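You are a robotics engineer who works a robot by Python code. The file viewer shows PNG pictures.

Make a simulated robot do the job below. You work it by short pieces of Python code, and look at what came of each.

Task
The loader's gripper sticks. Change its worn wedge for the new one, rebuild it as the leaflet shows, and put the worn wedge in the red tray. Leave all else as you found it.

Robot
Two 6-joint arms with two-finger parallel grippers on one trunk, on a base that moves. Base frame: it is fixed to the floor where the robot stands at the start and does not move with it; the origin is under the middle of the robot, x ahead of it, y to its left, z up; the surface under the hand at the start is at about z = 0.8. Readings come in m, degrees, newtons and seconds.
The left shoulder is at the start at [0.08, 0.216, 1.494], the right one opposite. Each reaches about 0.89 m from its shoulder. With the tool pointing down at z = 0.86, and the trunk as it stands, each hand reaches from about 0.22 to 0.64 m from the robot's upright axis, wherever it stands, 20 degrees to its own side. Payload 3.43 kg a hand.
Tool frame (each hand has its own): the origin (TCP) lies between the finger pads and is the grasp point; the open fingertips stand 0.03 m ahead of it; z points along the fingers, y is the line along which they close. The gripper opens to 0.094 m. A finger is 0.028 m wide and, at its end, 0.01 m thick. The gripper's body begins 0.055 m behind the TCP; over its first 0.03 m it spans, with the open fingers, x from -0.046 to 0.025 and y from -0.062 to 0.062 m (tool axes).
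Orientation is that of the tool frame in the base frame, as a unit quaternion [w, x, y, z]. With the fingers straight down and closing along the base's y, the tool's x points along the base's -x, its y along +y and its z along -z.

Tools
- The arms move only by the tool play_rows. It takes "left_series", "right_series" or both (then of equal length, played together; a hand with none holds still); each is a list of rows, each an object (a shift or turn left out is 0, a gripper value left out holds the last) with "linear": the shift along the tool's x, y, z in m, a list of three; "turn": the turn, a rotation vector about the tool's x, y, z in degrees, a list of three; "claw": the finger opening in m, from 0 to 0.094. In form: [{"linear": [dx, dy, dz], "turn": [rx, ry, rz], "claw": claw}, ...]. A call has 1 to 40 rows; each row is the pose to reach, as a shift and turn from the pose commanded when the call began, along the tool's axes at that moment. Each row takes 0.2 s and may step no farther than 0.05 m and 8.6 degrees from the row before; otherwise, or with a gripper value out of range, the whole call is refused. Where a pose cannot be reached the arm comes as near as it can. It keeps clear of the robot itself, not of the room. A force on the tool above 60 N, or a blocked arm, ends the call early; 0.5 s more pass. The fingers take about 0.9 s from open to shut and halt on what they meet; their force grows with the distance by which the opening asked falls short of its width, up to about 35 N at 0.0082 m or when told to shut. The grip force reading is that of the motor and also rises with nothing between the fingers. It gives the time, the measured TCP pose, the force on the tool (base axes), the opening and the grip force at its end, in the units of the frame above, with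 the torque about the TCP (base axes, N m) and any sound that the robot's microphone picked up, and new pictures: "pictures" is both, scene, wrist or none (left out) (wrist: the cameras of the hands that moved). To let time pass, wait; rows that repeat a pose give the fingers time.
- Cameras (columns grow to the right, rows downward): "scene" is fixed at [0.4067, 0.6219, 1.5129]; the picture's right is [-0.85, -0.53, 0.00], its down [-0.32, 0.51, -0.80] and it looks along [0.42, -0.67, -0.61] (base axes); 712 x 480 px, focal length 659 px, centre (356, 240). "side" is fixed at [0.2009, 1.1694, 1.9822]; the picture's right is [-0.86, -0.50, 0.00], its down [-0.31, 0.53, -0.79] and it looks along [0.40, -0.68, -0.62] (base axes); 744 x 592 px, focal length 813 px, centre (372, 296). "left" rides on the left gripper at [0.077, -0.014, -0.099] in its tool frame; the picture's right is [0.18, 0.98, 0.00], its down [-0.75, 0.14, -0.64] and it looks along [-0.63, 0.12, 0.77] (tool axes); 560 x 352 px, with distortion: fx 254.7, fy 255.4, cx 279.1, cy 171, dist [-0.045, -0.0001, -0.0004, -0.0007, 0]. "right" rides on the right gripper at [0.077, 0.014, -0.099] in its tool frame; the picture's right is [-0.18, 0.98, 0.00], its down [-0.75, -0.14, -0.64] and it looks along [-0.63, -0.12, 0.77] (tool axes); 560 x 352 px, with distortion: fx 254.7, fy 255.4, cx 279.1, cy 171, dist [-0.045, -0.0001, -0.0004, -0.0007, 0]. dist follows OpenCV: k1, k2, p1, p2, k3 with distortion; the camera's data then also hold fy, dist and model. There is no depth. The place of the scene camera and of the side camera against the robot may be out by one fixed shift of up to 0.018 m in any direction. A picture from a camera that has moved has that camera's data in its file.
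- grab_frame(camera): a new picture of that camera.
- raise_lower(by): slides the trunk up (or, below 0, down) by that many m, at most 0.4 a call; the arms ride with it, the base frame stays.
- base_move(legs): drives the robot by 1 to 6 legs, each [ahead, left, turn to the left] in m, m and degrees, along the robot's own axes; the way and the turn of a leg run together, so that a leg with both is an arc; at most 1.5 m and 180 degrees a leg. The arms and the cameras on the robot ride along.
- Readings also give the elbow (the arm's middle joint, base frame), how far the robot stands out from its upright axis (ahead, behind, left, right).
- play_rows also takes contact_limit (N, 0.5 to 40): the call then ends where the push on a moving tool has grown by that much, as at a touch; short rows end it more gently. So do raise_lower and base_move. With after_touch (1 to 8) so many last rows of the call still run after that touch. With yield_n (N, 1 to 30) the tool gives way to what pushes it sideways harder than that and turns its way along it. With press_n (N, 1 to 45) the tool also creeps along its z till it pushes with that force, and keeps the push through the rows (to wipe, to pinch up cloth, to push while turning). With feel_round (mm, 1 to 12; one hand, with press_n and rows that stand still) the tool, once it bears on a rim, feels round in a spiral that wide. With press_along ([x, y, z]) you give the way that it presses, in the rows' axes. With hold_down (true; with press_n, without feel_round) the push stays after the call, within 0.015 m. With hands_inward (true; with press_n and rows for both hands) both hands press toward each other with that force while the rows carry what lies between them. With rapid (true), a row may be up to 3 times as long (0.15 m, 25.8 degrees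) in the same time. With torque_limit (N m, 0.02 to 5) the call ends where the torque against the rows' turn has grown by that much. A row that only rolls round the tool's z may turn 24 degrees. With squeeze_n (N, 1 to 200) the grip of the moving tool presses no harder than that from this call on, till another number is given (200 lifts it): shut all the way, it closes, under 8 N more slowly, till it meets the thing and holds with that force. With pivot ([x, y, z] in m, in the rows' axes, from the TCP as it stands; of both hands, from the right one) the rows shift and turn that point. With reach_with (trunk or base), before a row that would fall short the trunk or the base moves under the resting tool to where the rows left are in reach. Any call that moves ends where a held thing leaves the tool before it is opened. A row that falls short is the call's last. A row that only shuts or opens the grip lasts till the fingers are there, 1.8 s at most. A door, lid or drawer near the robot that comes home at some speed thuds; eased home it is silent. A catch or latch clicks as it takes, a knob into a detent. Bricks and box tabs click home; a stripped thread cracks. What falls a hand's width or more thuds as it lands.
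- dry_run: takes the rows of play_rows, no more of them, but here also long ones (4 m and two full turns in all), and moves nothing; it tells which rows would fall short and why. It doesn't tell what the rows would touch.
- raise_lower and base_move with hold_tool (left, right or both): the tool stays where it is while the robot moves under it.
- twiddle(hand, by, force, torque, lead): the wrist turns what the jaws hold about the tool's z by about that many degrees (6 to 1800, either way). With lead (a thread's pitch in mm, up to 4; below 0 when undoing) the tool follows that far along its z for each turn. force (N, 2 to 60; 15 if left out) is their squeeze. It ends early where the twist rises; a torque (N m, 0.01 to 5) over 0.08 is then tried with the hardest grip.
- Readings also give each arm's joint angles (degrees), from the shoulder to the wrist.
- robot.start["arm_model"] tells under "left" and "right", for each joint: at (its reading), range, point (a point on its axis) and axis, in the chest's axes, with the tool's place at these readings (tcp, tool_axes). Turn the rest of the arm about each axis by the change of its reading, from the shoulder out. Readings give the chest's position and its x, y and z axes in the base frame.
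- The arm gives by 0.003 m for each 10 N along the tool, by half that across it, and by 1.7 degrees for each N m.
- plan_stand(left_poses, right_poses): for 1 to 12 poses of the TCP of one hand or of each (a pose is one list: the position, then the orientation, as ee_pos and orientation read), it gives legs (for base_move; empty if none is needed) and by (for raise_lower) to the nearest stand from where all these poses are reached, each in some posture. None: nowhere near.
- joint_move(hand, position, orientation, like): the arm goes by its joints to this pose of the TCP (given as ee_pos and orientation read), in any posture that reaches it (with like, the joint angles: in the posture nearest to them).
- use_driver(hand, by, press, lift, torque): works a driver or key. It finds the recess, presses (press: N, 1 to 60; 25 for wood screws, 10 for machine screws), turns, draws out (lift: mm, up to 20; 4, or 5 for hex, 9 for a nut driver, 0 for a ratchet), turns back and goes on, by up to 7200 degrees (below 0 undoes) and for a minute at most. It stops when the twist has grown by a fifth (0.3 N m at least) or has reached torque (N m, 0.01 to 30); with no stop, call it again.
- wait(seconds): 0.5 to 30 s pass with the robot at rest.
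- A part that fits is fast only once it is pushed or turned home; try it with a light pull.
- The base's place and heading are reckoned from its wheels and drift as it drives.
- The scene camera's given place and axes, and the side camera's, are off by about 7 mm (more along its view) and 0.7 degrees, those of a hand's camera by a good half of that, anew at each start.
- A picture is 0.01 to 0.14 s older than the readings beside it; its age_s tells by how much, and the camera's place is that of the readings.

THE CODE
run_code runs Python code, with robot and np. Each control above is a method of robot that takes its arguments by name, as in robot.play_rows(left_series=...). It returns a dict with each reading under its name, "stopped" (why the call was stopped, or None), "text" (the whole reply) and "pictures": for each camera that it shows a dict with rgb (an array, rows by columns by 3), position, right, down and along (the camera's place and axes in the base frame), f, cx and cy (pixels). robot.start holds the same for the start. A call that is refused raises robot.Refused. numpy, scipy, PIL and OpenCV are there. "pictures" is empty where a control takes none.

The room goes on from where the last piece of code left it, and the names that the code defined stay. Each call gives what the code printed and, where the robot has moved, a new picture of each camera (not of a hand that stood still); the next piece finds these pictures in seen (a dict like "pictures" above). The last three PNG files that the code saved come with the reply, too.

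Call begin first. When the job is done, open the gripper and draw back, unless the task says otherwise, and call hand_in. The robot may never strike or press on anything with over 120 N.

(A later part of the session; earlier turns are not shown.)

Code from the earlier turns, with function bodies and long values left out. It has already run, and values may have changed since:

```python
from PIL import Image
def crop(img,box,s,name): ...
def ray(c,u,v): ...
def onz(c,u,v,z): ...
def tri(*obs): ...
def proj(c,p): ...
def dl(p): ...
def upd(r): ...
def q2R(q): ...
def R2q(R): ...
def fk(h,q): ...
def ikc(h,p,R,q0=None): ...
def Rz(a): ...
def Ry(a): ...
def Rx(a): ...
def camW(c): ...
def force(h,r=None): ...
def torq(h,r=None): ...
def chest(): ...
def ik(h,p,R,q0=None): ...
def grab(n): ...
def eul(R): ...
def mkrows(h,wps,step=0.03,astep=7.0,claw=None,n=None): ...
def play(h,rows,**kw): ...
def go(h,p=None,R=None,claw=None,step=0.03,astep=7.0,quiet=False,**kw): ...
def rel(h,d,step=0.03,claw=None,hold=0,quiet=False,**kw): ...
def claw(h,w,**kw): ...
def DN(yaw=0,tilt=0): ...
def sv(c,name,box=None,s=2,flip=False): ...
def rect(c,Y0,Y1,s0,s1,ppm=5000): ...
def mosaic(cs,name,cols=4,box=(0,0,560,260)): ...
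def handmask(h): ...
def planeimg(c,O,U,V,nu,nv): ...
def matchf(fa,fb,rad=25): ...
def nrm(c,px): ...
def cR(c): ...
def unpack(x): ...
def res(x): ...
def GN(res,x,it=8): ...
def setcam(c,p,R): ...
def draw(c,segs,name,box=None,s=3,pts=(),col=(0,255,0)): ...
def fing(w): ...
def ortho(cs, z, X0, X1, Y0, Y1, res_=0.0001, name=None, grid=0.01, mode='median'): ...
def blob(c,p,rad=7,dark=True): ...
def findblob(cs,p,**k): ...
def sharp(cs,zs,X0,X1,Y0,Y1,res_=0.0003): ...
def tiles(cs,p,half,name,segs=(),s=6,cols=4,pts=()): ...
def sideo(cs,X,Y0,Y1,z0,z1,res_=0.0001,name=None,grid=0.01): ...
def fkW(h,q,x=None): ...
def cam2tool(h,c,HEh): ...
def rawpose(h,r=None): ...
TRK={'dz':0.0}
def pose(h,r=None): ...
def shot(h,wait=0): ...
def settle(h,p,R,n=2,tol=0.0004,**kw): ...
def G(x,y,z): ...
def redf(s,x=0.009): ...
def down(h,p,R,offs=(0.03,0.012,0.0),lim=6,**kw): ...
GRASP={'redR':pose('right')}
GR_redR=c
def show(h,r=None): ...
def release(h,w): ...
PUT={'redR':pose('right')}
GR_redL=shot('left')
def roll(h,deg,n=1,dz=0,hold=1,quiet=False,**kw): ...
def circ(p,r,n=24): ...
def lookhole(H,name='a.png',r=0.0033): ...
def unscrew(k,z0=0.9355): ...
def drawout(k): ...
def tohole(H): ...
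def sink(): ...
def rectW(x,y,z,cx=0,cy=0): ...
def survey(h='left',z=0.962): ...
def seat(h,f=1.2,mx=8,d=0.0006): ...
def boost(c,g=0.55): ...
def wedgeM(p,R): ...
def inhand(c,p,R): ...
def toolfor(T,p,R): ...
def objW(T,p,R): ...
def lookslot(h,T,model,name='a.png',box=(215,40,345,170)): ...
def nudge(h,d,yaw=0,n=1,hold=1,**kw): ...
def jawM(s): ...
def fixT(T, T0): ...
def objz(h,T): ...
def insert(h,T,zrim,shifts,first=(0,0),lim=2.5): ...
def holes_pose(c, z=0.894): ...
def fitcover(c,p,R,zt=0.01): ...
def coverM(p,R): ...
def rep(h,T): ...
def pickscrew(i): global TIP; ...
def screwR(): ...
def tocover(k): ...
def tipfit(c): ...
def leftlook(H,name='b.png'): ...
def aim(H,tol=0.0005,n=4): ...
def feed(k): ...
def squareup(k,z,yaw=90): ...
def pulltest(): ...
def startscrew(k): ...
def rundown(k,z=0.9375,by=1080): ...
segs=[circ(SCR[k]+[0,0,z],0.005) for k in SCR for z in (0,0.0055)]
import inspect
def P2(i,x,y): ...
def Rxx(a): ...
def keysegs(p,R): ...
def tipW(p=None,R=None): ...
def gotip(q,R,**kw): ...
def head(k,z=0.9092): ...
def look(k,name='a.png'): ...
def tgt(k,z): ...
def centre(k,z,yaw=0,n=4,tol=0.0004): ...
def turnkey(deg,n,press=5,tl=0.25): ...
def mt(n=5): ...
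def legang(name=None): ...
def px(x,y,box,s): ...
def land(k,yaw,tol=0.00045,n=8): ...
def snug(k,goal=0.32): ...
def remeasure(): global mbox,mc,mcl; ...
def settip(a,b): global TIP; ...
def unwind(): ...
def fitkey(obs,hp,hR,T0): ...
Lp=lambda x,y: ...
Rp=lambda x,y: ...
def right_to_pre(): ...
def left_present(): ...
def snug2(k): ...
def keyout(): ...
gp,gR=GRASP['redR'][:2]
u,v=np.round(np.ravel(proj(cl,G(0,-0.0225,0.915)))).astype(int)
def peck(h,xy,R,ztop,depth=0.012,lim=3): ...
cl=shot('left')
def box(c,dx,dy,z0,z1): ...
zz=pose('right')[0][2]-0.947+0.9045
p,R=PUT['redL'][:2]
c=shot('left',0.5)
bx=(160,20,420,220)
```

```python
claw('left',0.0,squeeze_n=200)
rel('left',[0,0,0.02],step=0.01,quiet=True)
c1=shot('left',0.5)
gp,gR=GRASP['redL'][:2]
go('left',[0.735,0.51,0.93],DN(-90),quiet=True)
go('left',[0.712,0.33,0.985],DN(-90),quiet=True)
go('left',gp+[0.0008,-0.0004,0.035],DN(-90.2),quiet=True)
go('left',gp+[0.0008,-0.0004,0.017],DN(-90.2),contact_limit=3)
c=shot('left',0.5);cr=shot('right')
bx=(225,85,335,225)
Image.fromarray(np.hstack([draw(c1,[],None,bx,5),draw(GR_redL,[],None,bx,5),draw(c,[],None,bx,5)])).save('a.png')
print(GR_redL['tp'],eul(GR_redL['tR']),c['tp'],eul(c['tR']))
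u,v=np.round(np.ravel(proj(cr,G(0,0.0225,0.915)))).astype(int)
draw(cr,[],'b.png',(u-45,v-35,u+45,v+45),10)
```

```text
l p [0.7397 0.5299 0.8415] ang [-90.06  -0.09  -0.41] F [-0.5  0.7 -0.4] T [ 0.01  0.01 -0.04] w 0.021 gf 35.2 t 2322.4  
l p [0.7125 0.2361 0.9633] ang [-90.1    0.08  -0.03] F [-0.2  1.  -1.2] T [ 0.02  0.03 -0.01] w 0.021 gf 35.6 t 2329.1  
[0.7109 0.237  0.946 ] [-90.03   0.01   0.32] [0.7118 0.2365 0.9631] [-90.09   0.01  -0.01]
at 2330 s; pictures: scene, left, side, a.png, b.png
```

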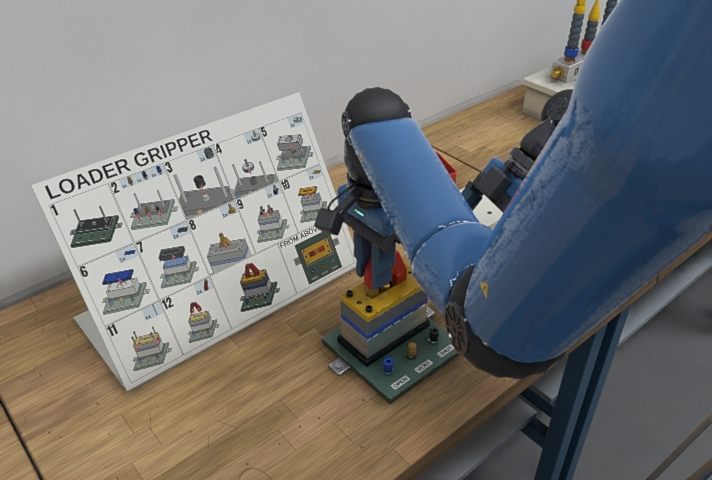

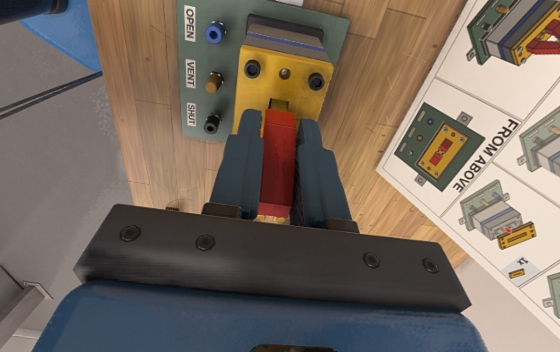

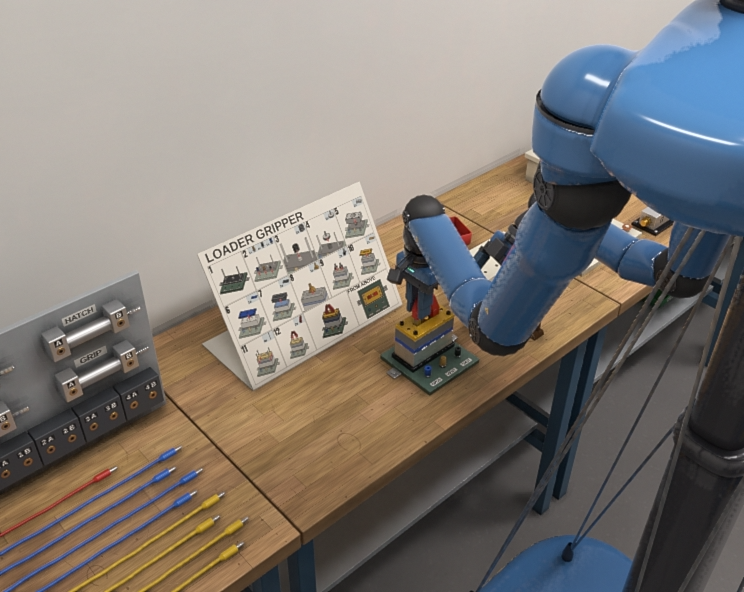

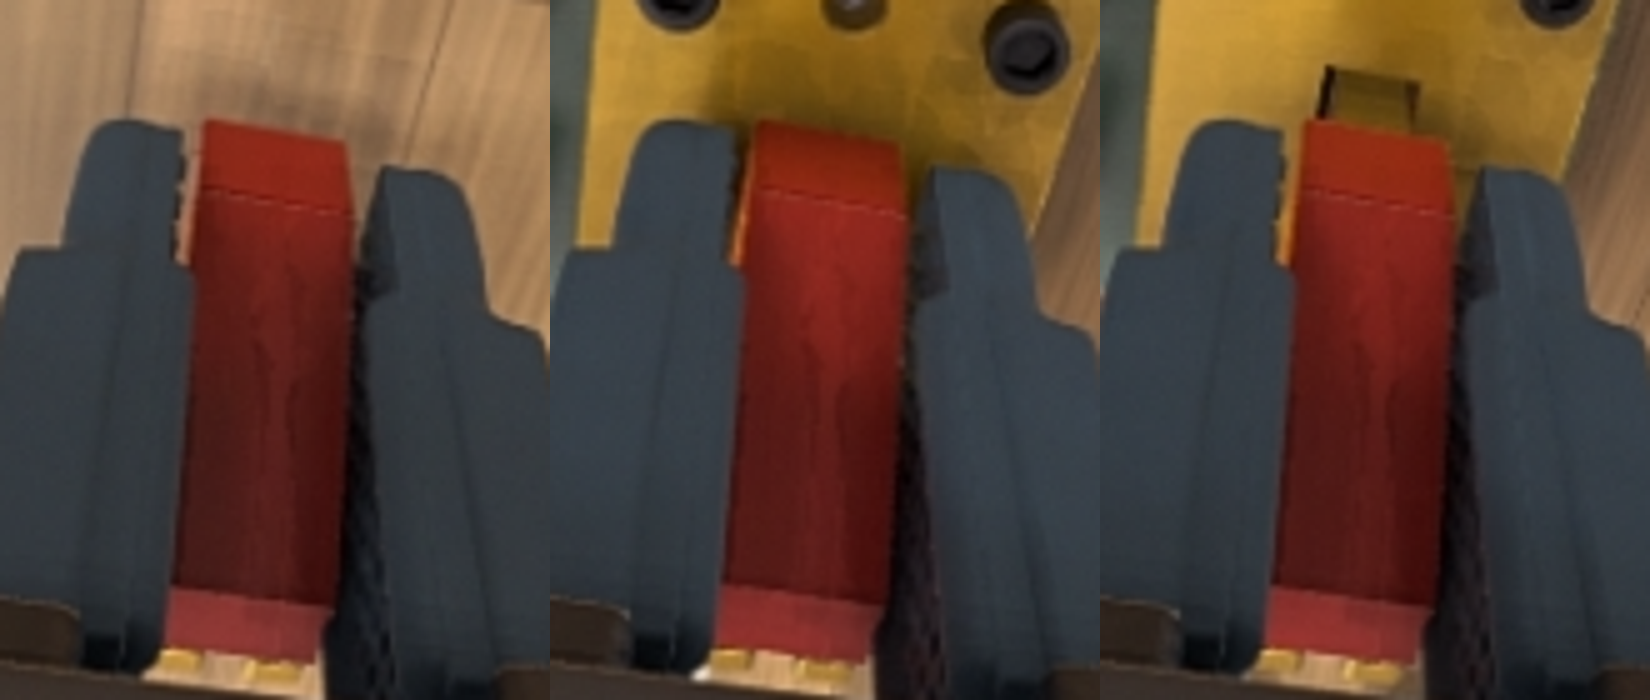

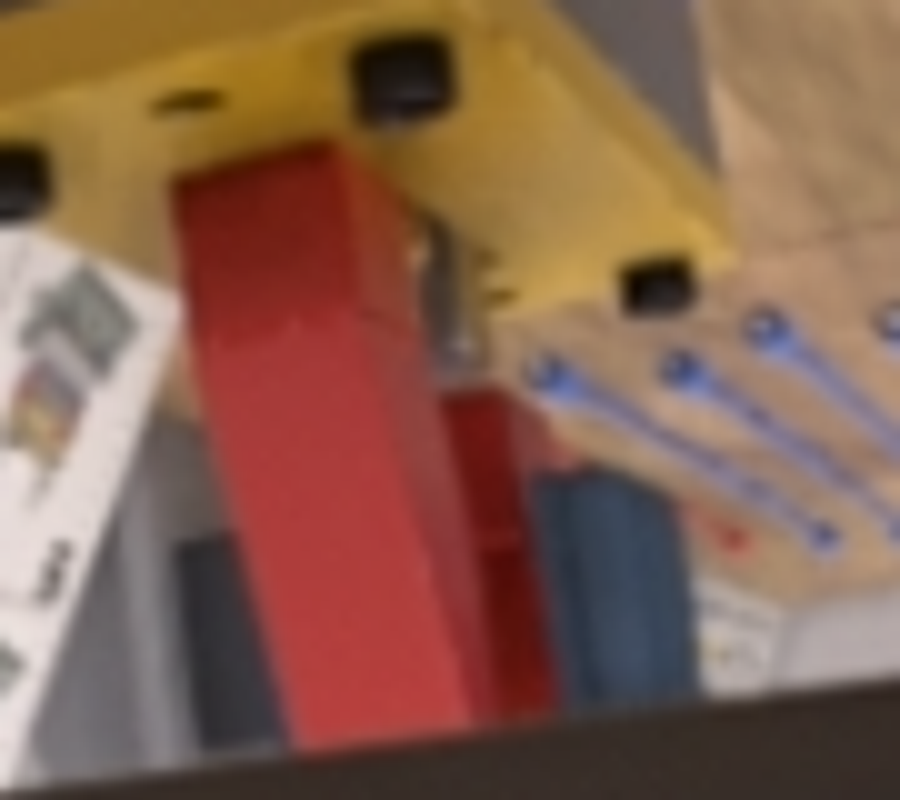

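```python
r=peck('left',(0.7114,0.2367),DN(-90.2),0.961,0.016)
c=shot('left',0.5);cr=shot('right')
bx=(205,35,355,225)
Image.fromarray(np.hstack([draw(GR_redL,[],None,bx,4),draw(c,[],None,bx,4)])).save('a.png')
draw(cr,[],'b.png',(u-45,v-35,u+45,v+45),10)
```

```text
l p [0.7117 0.2374 0.9461] ang [-90.     0.02  -0.01] F [-0.4  0.5  0.2] T [ 0.02  0.02 -0.01] w 0.021 gf 35.1 t 2333.8  ['heard: snap']
at 2334 s; pictures: scene, left, side, a.png, b.png
```

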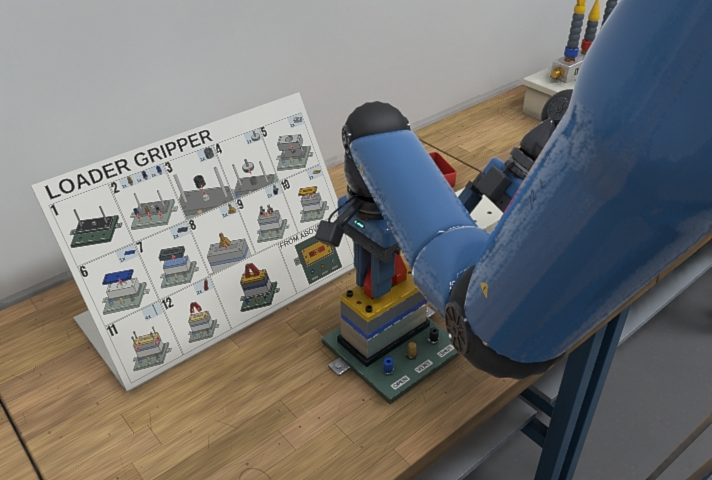

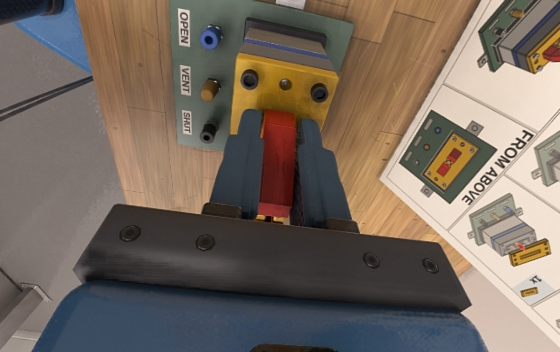

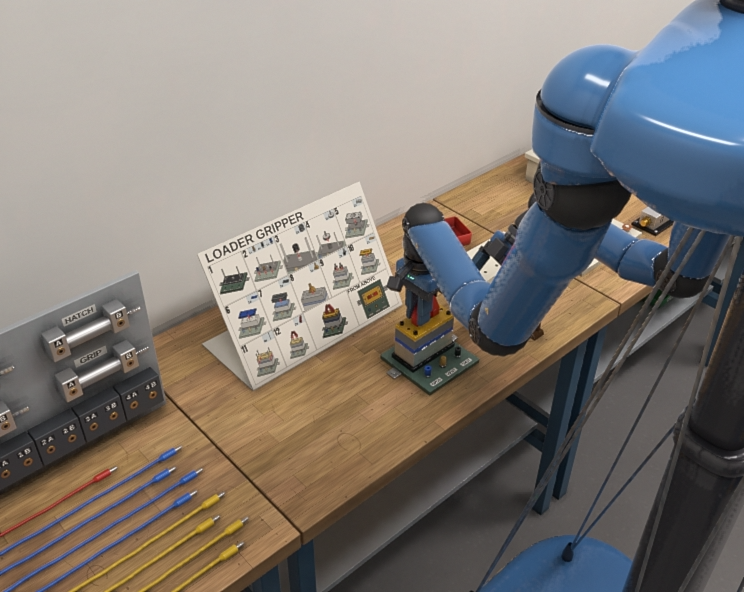

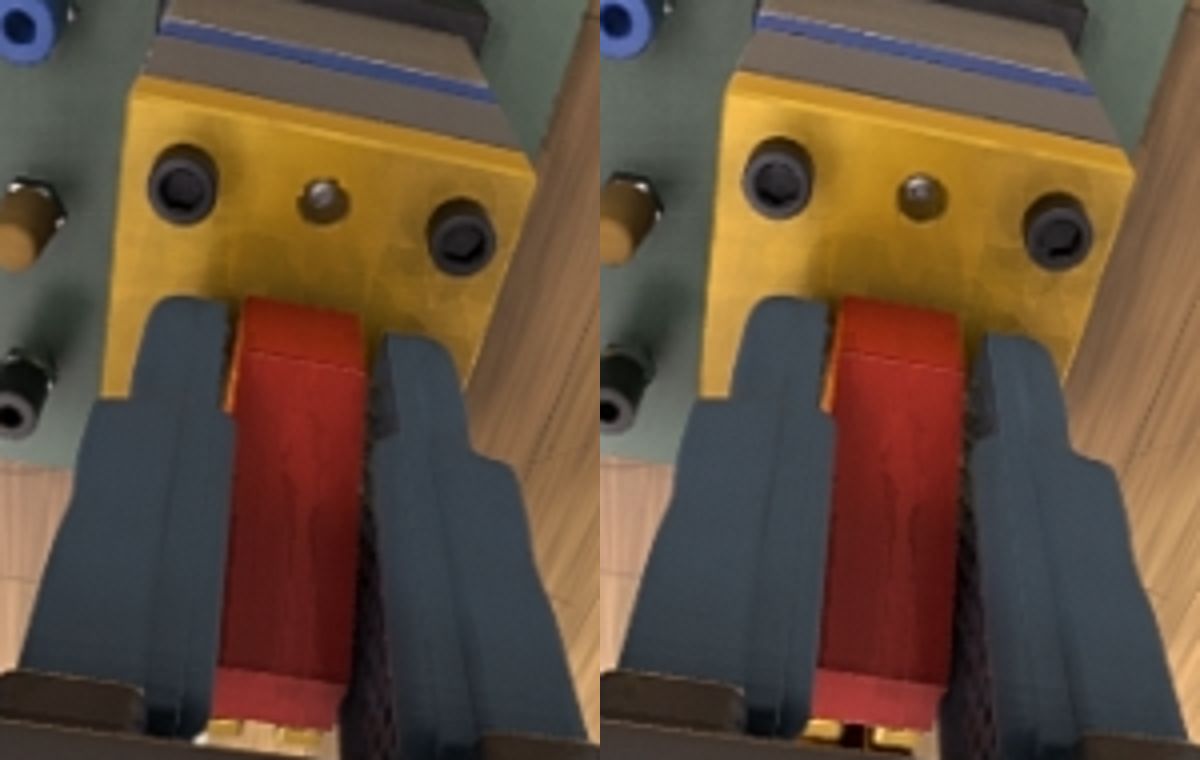

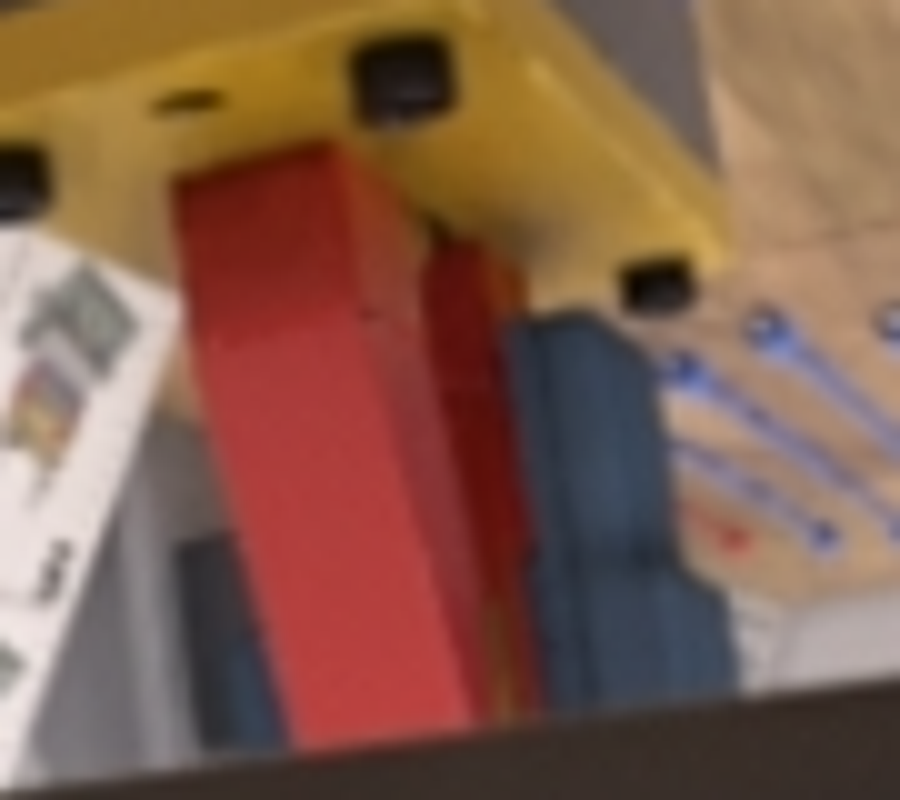

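```python
r=rel('left',[0,0,-0.0025],step=0.0006,hold=2,contact_limit=8)
for i in range(5):
    r=rel('left',[0,0,0.0006],hold=3,quiet=True);F=np.array(r.get('left_mean force',r['left_wrist_force']));print('z %.4f Fz %.1f'%(pose('left')[0][2],F[2]),[l for l in r['text'].split('\n') if 'heard' in l])
    if F[2]<-1.5: break
r=rel('left',[0,0,-0.002],step=0.0006,hold=2,contact_limit=7)
release('left',0.04)
rel('left',[0,0,0.06],step=0.015,contact_limit=4)
go('left',[0.68,0.36,1.02],DN(-70,10),claw=0.094,quiet=True)
go('left',[0.64,0.46,1.0],DN(-30,10),quiet=True)
go('right',[0.62,0.05,1.0],DN(50,30),quiet=True)
print(ik('right',[0.625,0.215,0.975],DN(0,35)))
go('right',[0.625,0.205,0.975],DN(0,35))
c=shot('right',0.5)
u,v=np.round(np.ravel(proj(c,G(0,0,0.915)))).astype(int);print(u,v)
bx=(u-100,v-85,u+100,v+85)
Image.fromarray(np.hstack([draw(c,[redf(1,-0.009),redf(-1,-0.009)]+segs,None,bx,4),draw(c,[],None,bx,4)])).save('a.png')
```

```text
l p [0.7121 0.2372 0.9459] ang [-90.04   0.02  -0.01] F [-0.6  0.5  5.3] T [0.04 0.05 0.01] w 0.021 gf 34.8 t 2335.8  
z 0.9459 Fz 5.1 []
z 0.9459 Fz 5.4 []
z 0.9459 Fz 3.2 []
z 0.9461 Fz 1.1 []
z 0.9461 Fz 1.2 []
l p [0.7123 0.2371 0.9463] ang [-90.    0.1   0. ] F [-0.9  0.   3.3] T [-0.02  0.02  0.03] w 0.021 gf 34.6 t 2341.7  
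l p [0.712  0.2372 0.945 ] ang [-90.     0.19  -0.05] F [-1.  -0.6 -0.2] T [-0.03 -0.04 -0.02] w 0.04 gf 0.1 t 2342.9  
l p [0.7124 0.2373 1.0051] ang [-90.07   0.19  -0.05] F [-0.1  0.3 -0.8] T [ 0.01 -0.01  0.03] w 0.04 gf 0.1 t 2345.7  
(array([-46.675 ,  -5.9434,   0.    , 104.9977, -25.5964, -74.9529,  48.0635]), 4.921674063882447e-13)
r p [0.6267 0.2057 0.9755] ang [ 0.32 35.44  0.18] F [-0.6 -0.2  0.9] T [-0.04 -0.    0.  ] w 0.0942 gf 0.1 t 2352.6  
302 116
at 2353 s; pictures: scene, right, left, side, a.png
```

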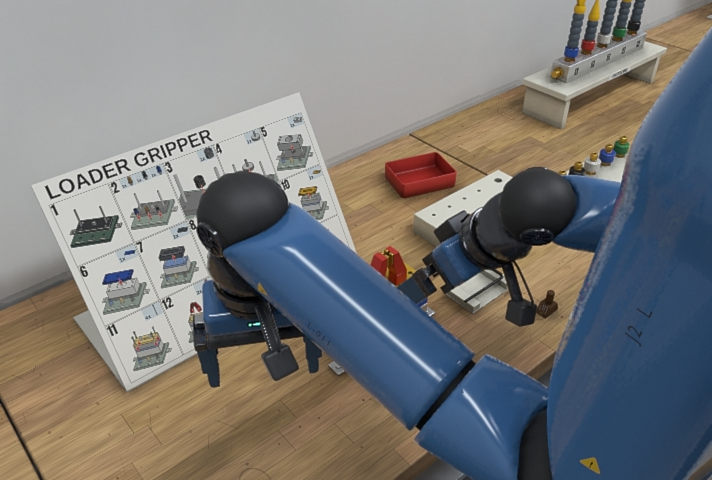

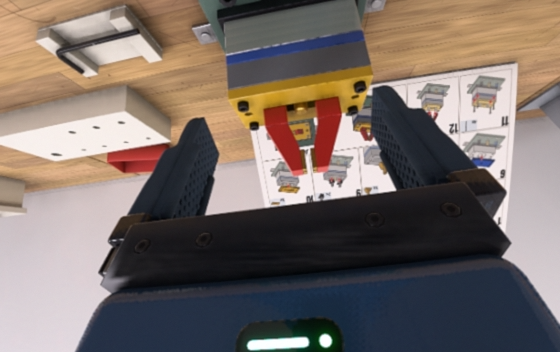

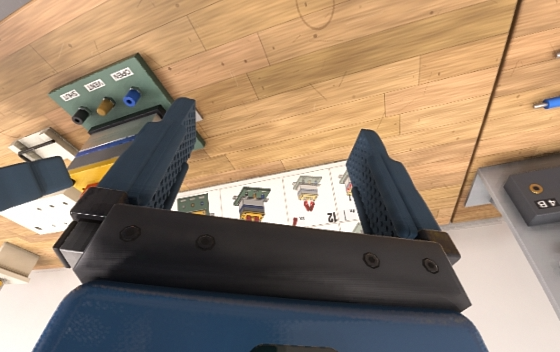

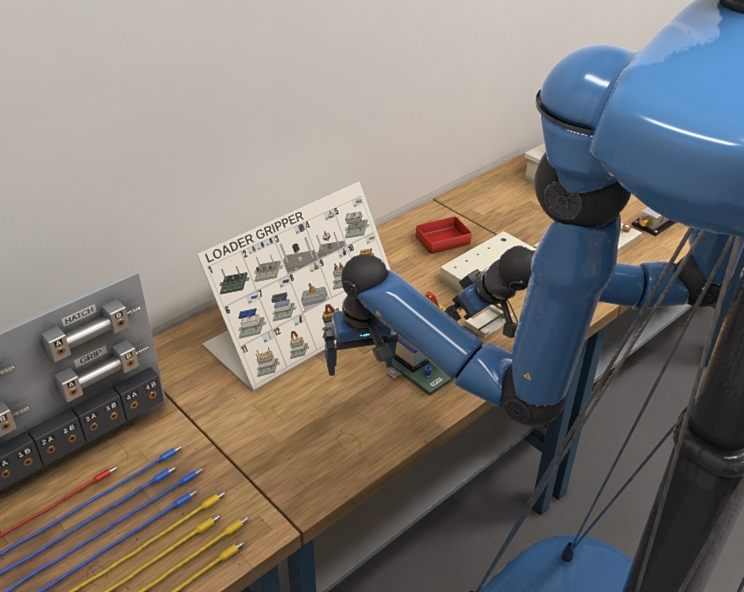

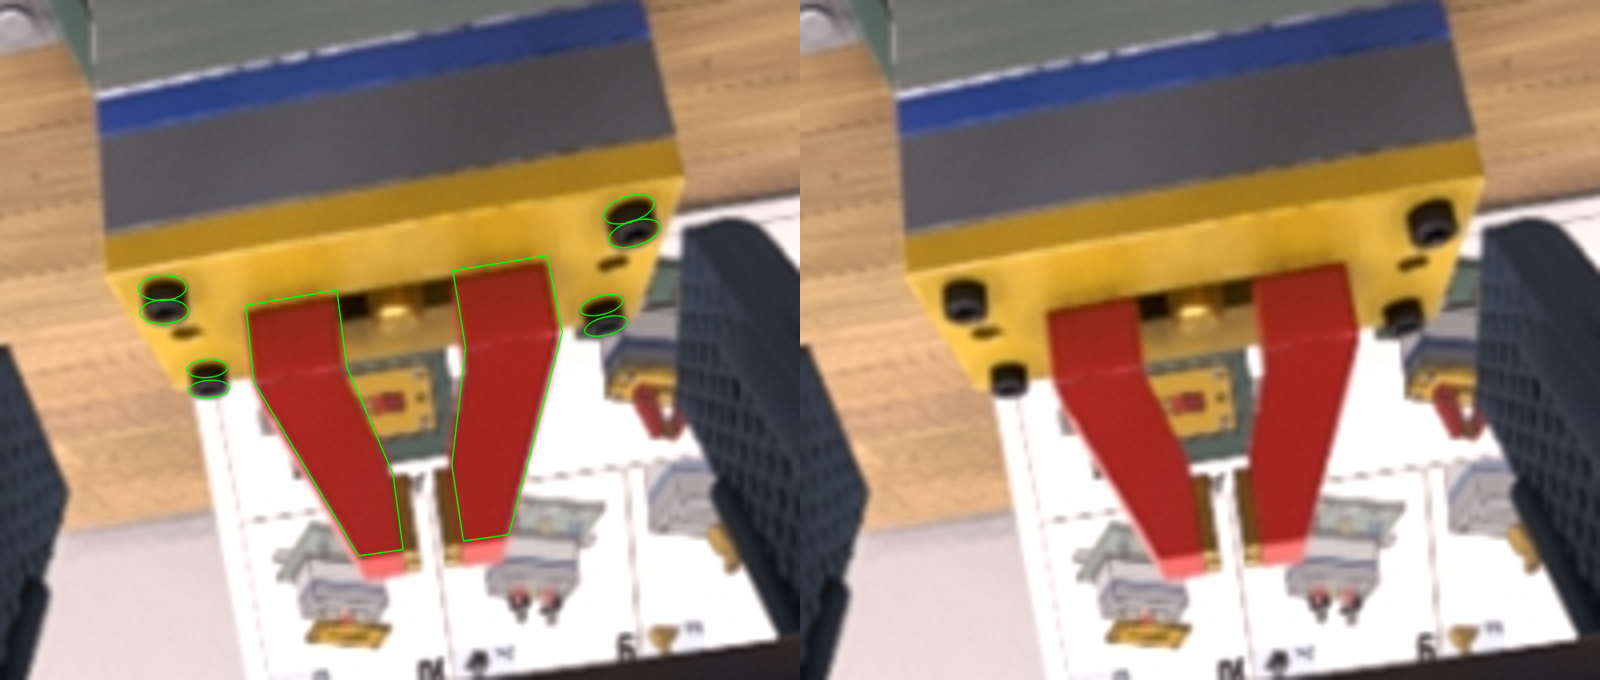

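```python
go('right',[0.64,0.05,1.0],DN(0,20),quiet=True)
TV=[]
for p,R in [([0.80,-0.10,0.98],DN(0,25)),([0.82,-0.03,0.97],DN(-15,25)),([0.78,-0.16,0.97],DN(15,25))]:
    print(ik('right',p,R)[1])
    go('right',p,R,quiet=True);TV.append(shot('right',0.5))
Image.fromarray(np.vstack([np.hstack([TV[0]['rgb'],TV[1]['rgb']]),np.hstack([TV[2]['rgb'],TV[2]['rgb']*0])])).resize((1680,1056),Image.BICUBIC).save('a.png')
```

```text
9.067608789140953e-10
8.616112770496746e-09
1.59936634897583e-09
at 2361 s; pictures: scene, right, side, a.png
```

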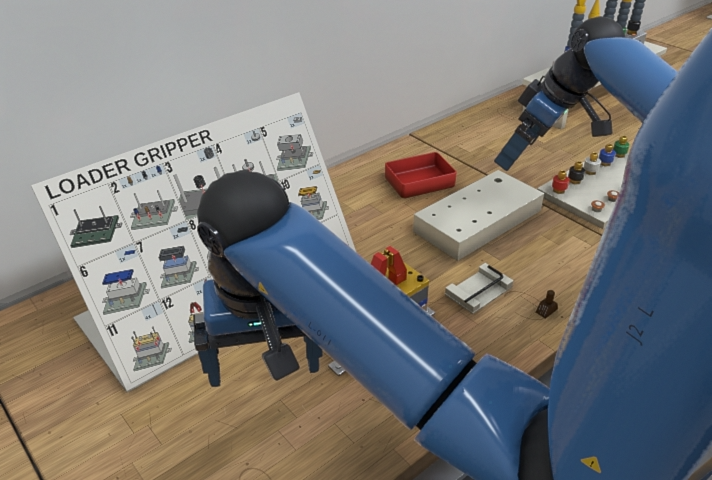

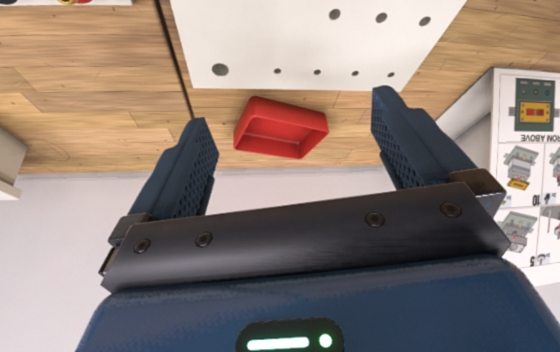

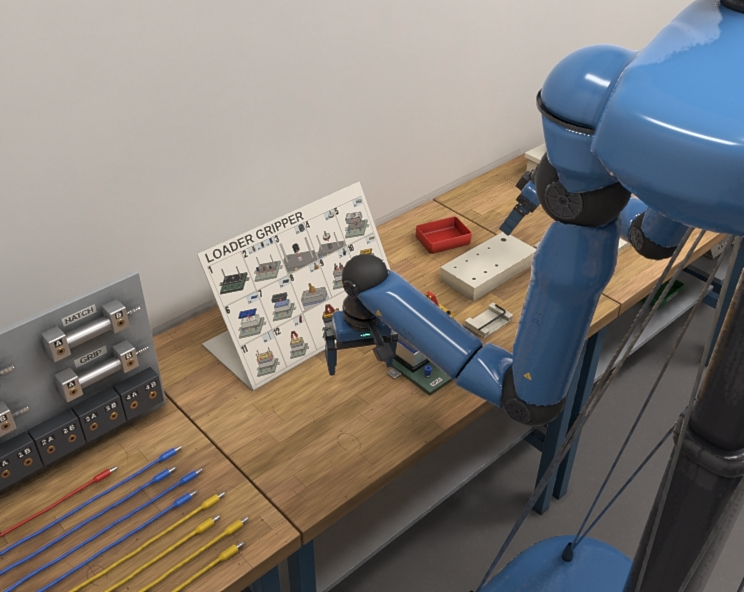

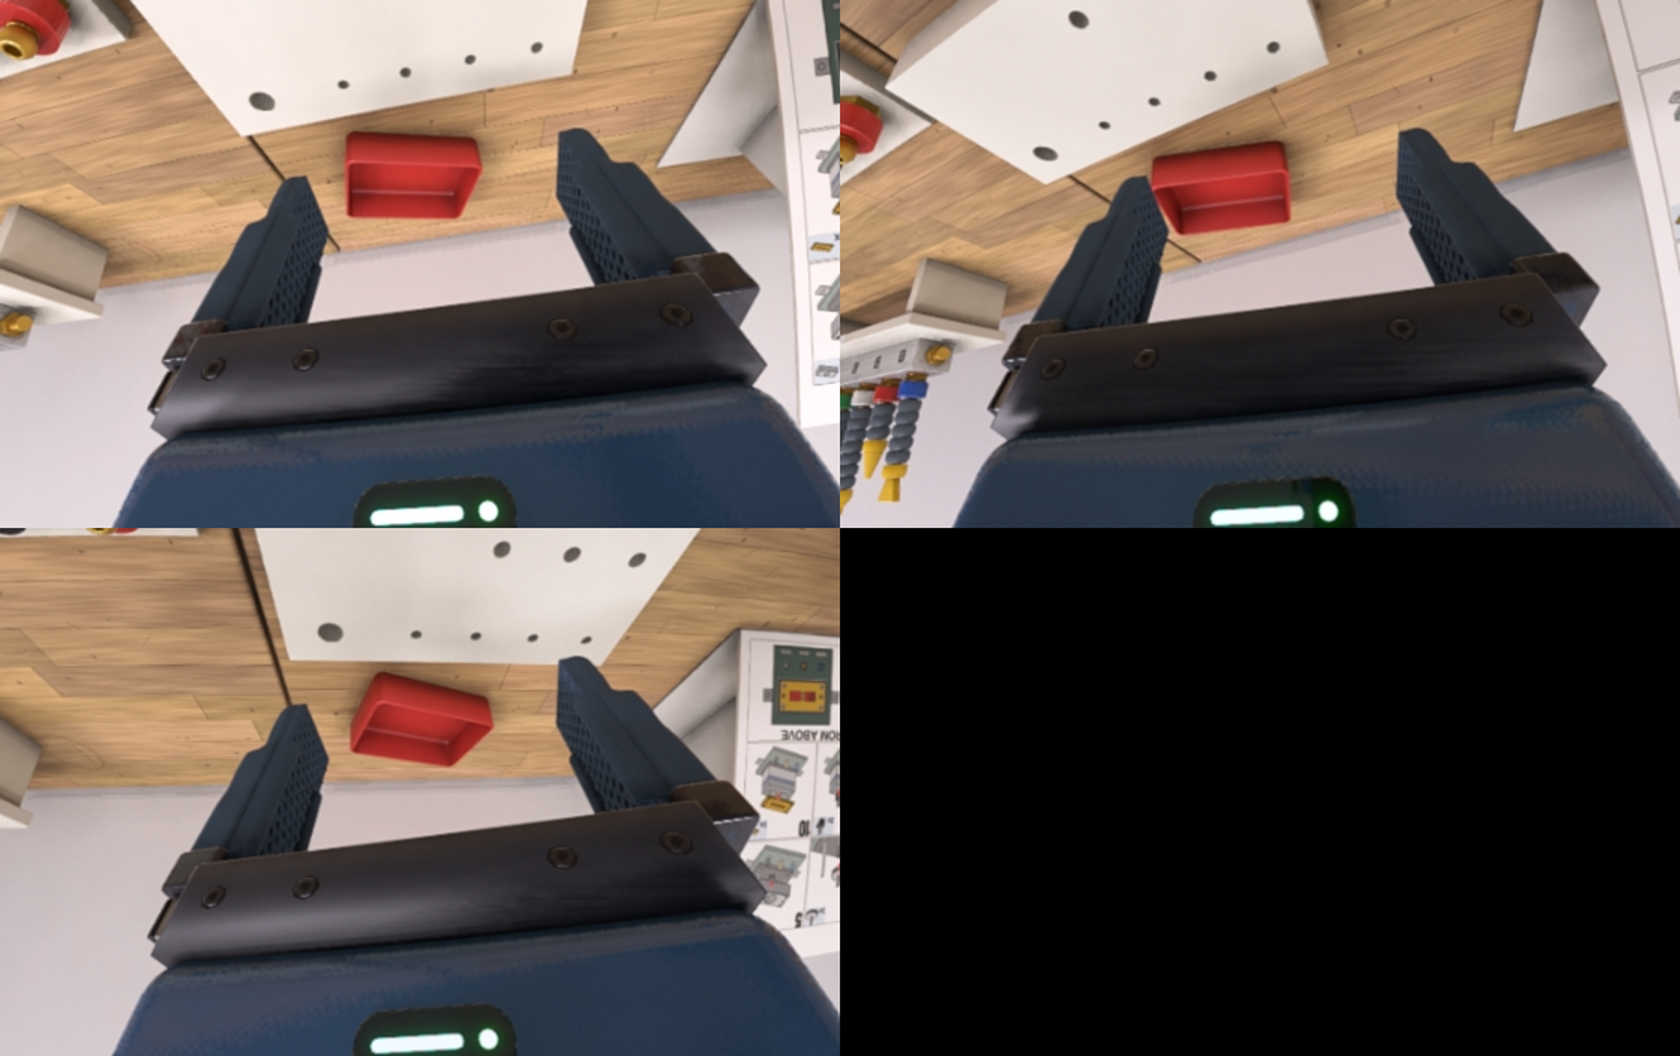

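```python
def P3(i,x,y):
    x-=840*(i%2);y-=528*(i//2);return (TV[i],(x+0.5)/1.5-0.5,(y+0.5)/1.5-0.5)
cs=[tri(P3(0,346,165),P3(1,1152,186),P3(2,384,700)),tri(P3(0,482,170),P3(1,1290,168),P3(2,494,727)),tri(P3(0,461,218),P3(1,1290,222),P3(2,453,766)),tri(P3(0,346,216),P3(1,1175,235),P3(2,349,751))]
for x in cs: print(x)
TC=np.mean([x[0] for x in cs],0);print(TC)
ortho(TV,TC[2],0.90,1.08,-0.20,0.0,res_=0.00025,name='a.png',grid=0.02)
print(PUT['worn'][0],eul(PUT['worn'][1]))
for tl in (0,15,25,35,45):
  for yaw in (0,):
    for dz in (0,0.1,0.2):
        p=np.array([TC[0],TC[1],0.86+dz]);print(tl,dz,[np.round(x,3) for x in ik('right',p,DN(yaw,tl))])
```

```text
(array([ 0.9224, -0.1712,  0.8386]), [0.0042, 0.0017, 0.0026])
(array([ 0.9679, -0.0634,  0.8331]), [0.0024, 0.0019, 0.0007])
(array([ 1.0402, -0.09  ,  0.8379]), [0.0012, 0.0012, 0.0016])
(array([ 1.0009, -0.2023,  0.8382]), [0.0009, 0.0005, 0.0007])
[ 0.9828 -0.1317  0.8369]
[ 0.5907 -0.0193  0.8565] [90.06 -0.11  0.31]
0 0 [array([  9.38 ,  49.915,   0.   ,  12.476,  -0.007, -45.224,  -9.391]), np.float64(0.111)]
0 0.1 [array([  9.378,  57.336,   0.   ,  12.475,  -0.011, -57.368,  -9.384]), np.float64(0.07)]
0 0.2 [array([  9.376,  65.325,   0.   ,  12.474,  -0.014, -69.987,  -9.38 ]), np.float64(0.04)]
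15 0 [array([  9.942,  48.046,   0.   ,  12.476,   3.356, -35.008, -11.951]), np.float64(0.086)]
15 0.1 [array([ 10.05 ,  55.632,   0.   ,  12.474,   3.139, -47.104, -11.597]), np.float64(0.04)]
15 0.2 [array([ 10.124,  64.07 ,   0.   ,  12.476,   2.935, -60.621, -11.183]), np.float64(0.006)]
25 0 [array([ 10.341,  46.518,   0.   ,  12.476,   7.167, -27.452, -15.3  ]), np.float64(0.073)]
25 0.1 [array([ 10.575,  54.081,   0.   ,  12.474,   6.519, -39.101, -14.46 ]), np.float64(0.022)]
25 0.2 [array([ 10.684,  49.968,   0.   ,  38.929,   4.972, -64.365, -11.869]), np.float64(0.0)]
35 0 [array([ 10.748,  44.765,   0.   ,  12.473,  14.271, -19.41 , -21.98 ]), np.float64(0.064)]
35 0.1 [array([ 11.174,  52.061,   0.   ,  12.475,  12.477, -29.84 , -19.984]), np.float64(0.008)]
35 0.2 [array([ 11.244,  41.675,   0.   ,  51.445,   7.496, -58.861, -13.155]), np.float64(0.0)]
45 0 [array([ 11.136,  42.841,   0.   ,  12.471,  31.673, -11.563, -38.972]), np.float64(0.059)]
45 0.1 [array([ 11.79 ,  45.814,   0.   ,  20.248,  21.561, -23.139, -28.38 ]), np.float64(0.0)]
45 0.2 [array([ 11.789,  35.713,   0.   ,  58.052,  10.878, -49.891, -15.468]), np.float64(0.0)]
at 2361 s; pictures: a.png
```

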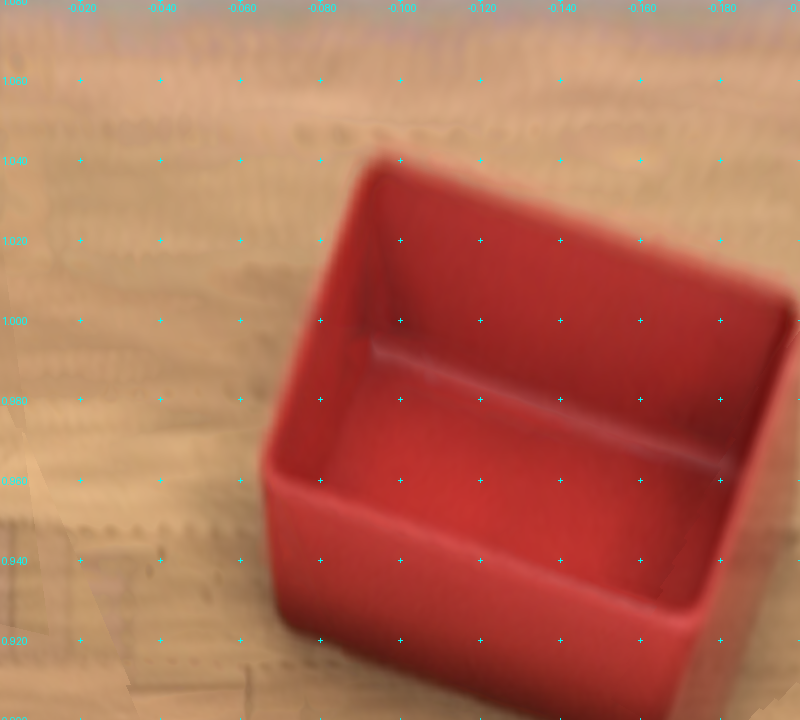

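```python
go('right',[0.68,-0.06,0.98],DN(0,10),quiet=True)
WV=[]
for p,R in [([0.60,-0.02,0.90],DN(0,10)),([0.59,-0.025,0.885],DN(90,20))]:
    print(ik('right',p,R))
    go('right',np.array(p)+[0,0,0.03],R,quiet=True);go('right',p,R,quiet=True);WV.append(shot('right',0.5))
wp=np.array([0.5907,-0.0193,0.8])
sg=[circ(wp+[0,0,z],0.005) for z in (0.82,0.83,0.84,0.85)-np.array(0.8)]
ims=[]
for c in WV:
    u,v=np.round(np.ravel(proj(c,wp+[0,0,0.025]))).astype(int)
    ims.append(np.vstack([draw(c,sg,None,(u-45,v-40,u+45,v+40),7),draw(c,[],None,(u-45,v-40,u+45,v+40),7)]))
Image.fromarray(np.hstack(ims)).save('a.png')
```

```text
(array([  0.7118, -12.5299,   0.    , 103.7562,   0.1334, -81.2446,  -0.7236]), 1.4554627050821648e-08)
(array([  14.5773,   -6.5152,    0.    ,   93.8355,   19.347 ,  -92.4127, -104.6263]), 8.668080236987625e-09)
at 2370 s; pictures: scene, right, side, a.png
```

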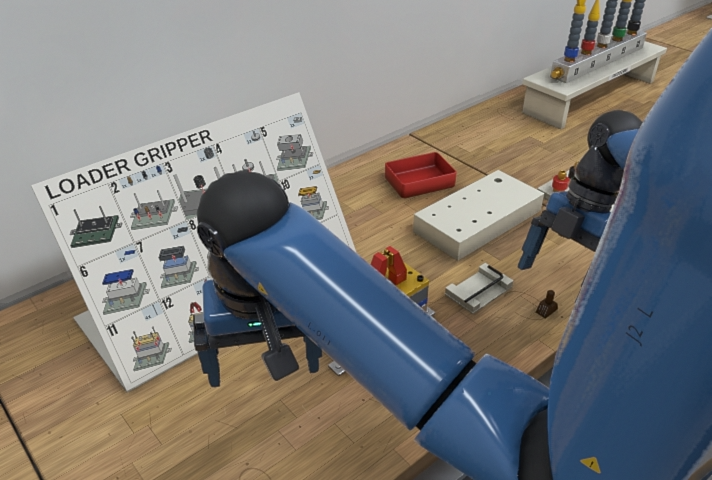

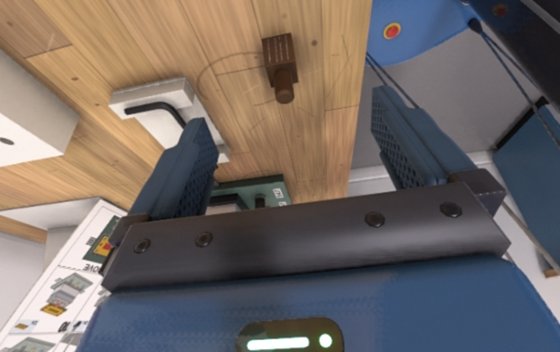

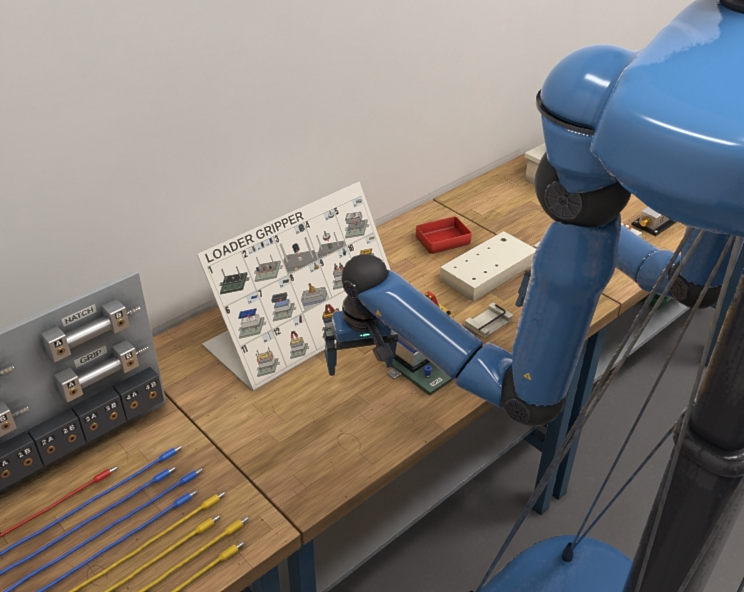

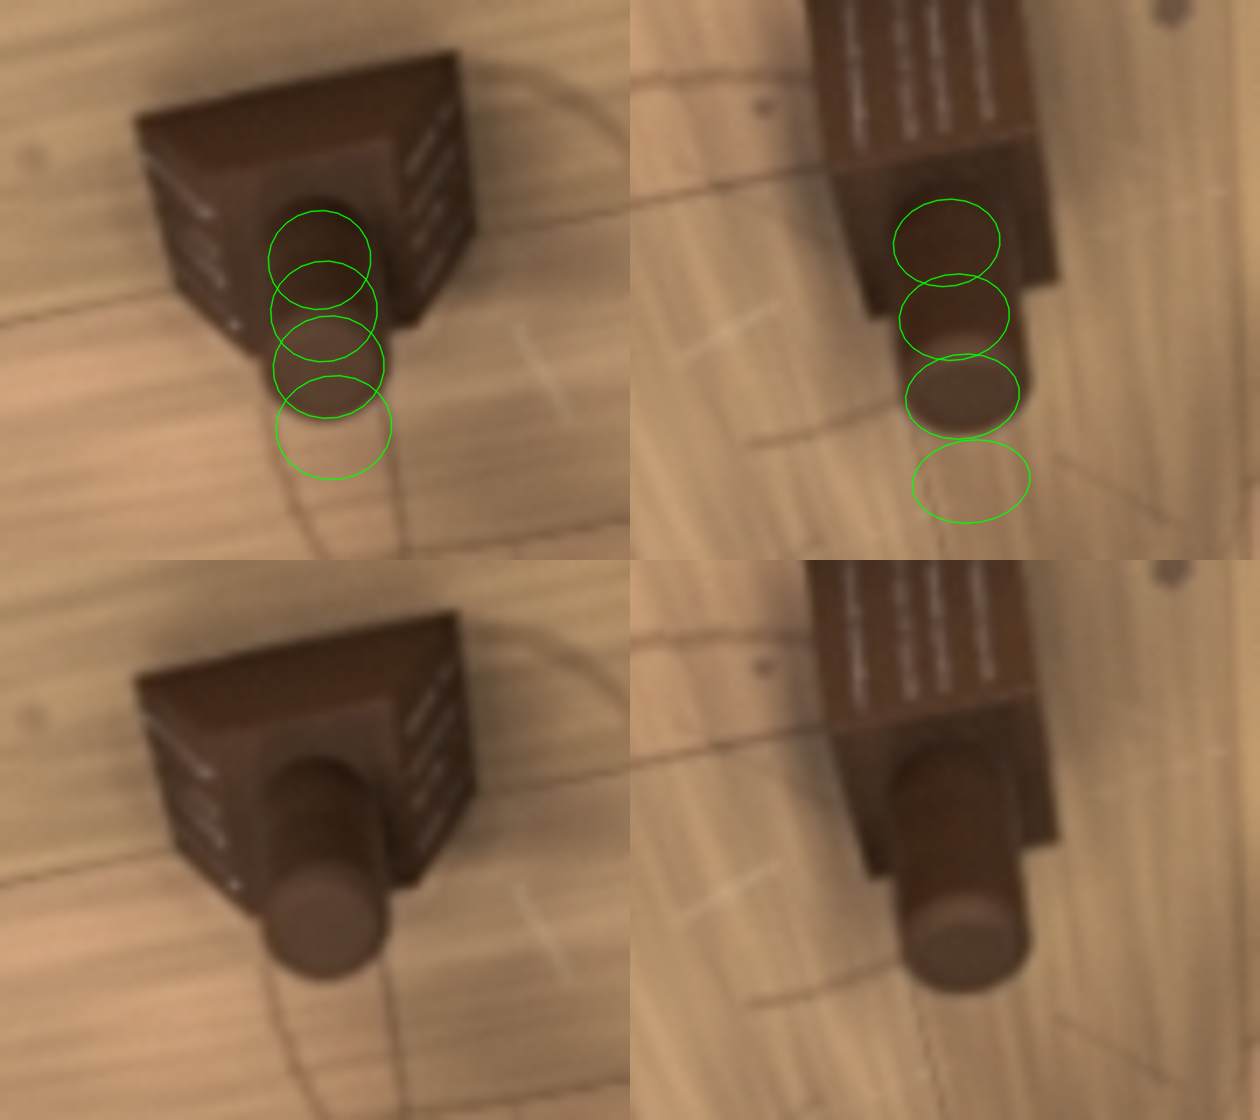

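```python
Rw=DN(90,25);pw=np.array([0.5907,-0.029,0.8405])
go('right',pw-Rw[:,2]*0.05,Rw,claw=0.034,quiet=True)
for d in (0.025,0.01,0.0):
    r=go('right',pw-Rw[:,2]*d,Rw,contact_limit=3,quiet=True);assert not r['stopped']
c0=shot('right',0.5)
claw('right',0.0,squeeze_n=200)
zgrip=pose('right')[0][2];TW=inhand(shot('right'),wp,np.eye(3))
rel('right',[0,0,0.03],step=0.01)
c1=shot('right',0.5)
bx=(200,40,380,200)
Image.fromarray(np.hstack([draw(c0,[],None,bx,4),draw(c1,[],None,bx,4)])).save('a.png')
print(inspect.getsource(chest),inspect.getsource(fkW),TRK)
```

```text
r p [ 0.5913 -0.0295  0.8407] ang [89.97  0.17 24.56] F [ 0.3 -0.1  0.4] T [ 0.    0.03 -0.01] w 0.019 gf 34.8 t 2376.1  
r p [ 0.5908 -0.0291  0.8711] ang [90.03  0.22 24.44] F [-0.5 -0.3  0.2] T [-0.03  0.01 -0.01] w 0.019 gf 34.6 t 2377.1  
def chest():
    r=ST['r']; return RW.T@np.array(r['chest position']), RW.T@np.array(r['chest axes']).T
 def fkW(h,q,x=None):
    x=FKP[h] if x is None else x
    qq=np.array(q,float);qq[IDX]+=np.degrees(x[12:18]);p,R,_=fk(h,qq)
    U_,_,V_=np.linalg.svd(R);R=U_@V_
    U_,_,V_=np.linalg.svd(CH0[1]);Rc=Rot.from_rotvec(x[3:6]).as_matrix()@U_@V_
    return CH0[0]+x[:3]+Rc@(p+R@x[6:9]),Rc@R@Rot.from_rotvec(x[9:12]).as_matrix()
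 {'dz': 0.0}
at 2378 s; pictures: scene, right, side, a.png
```

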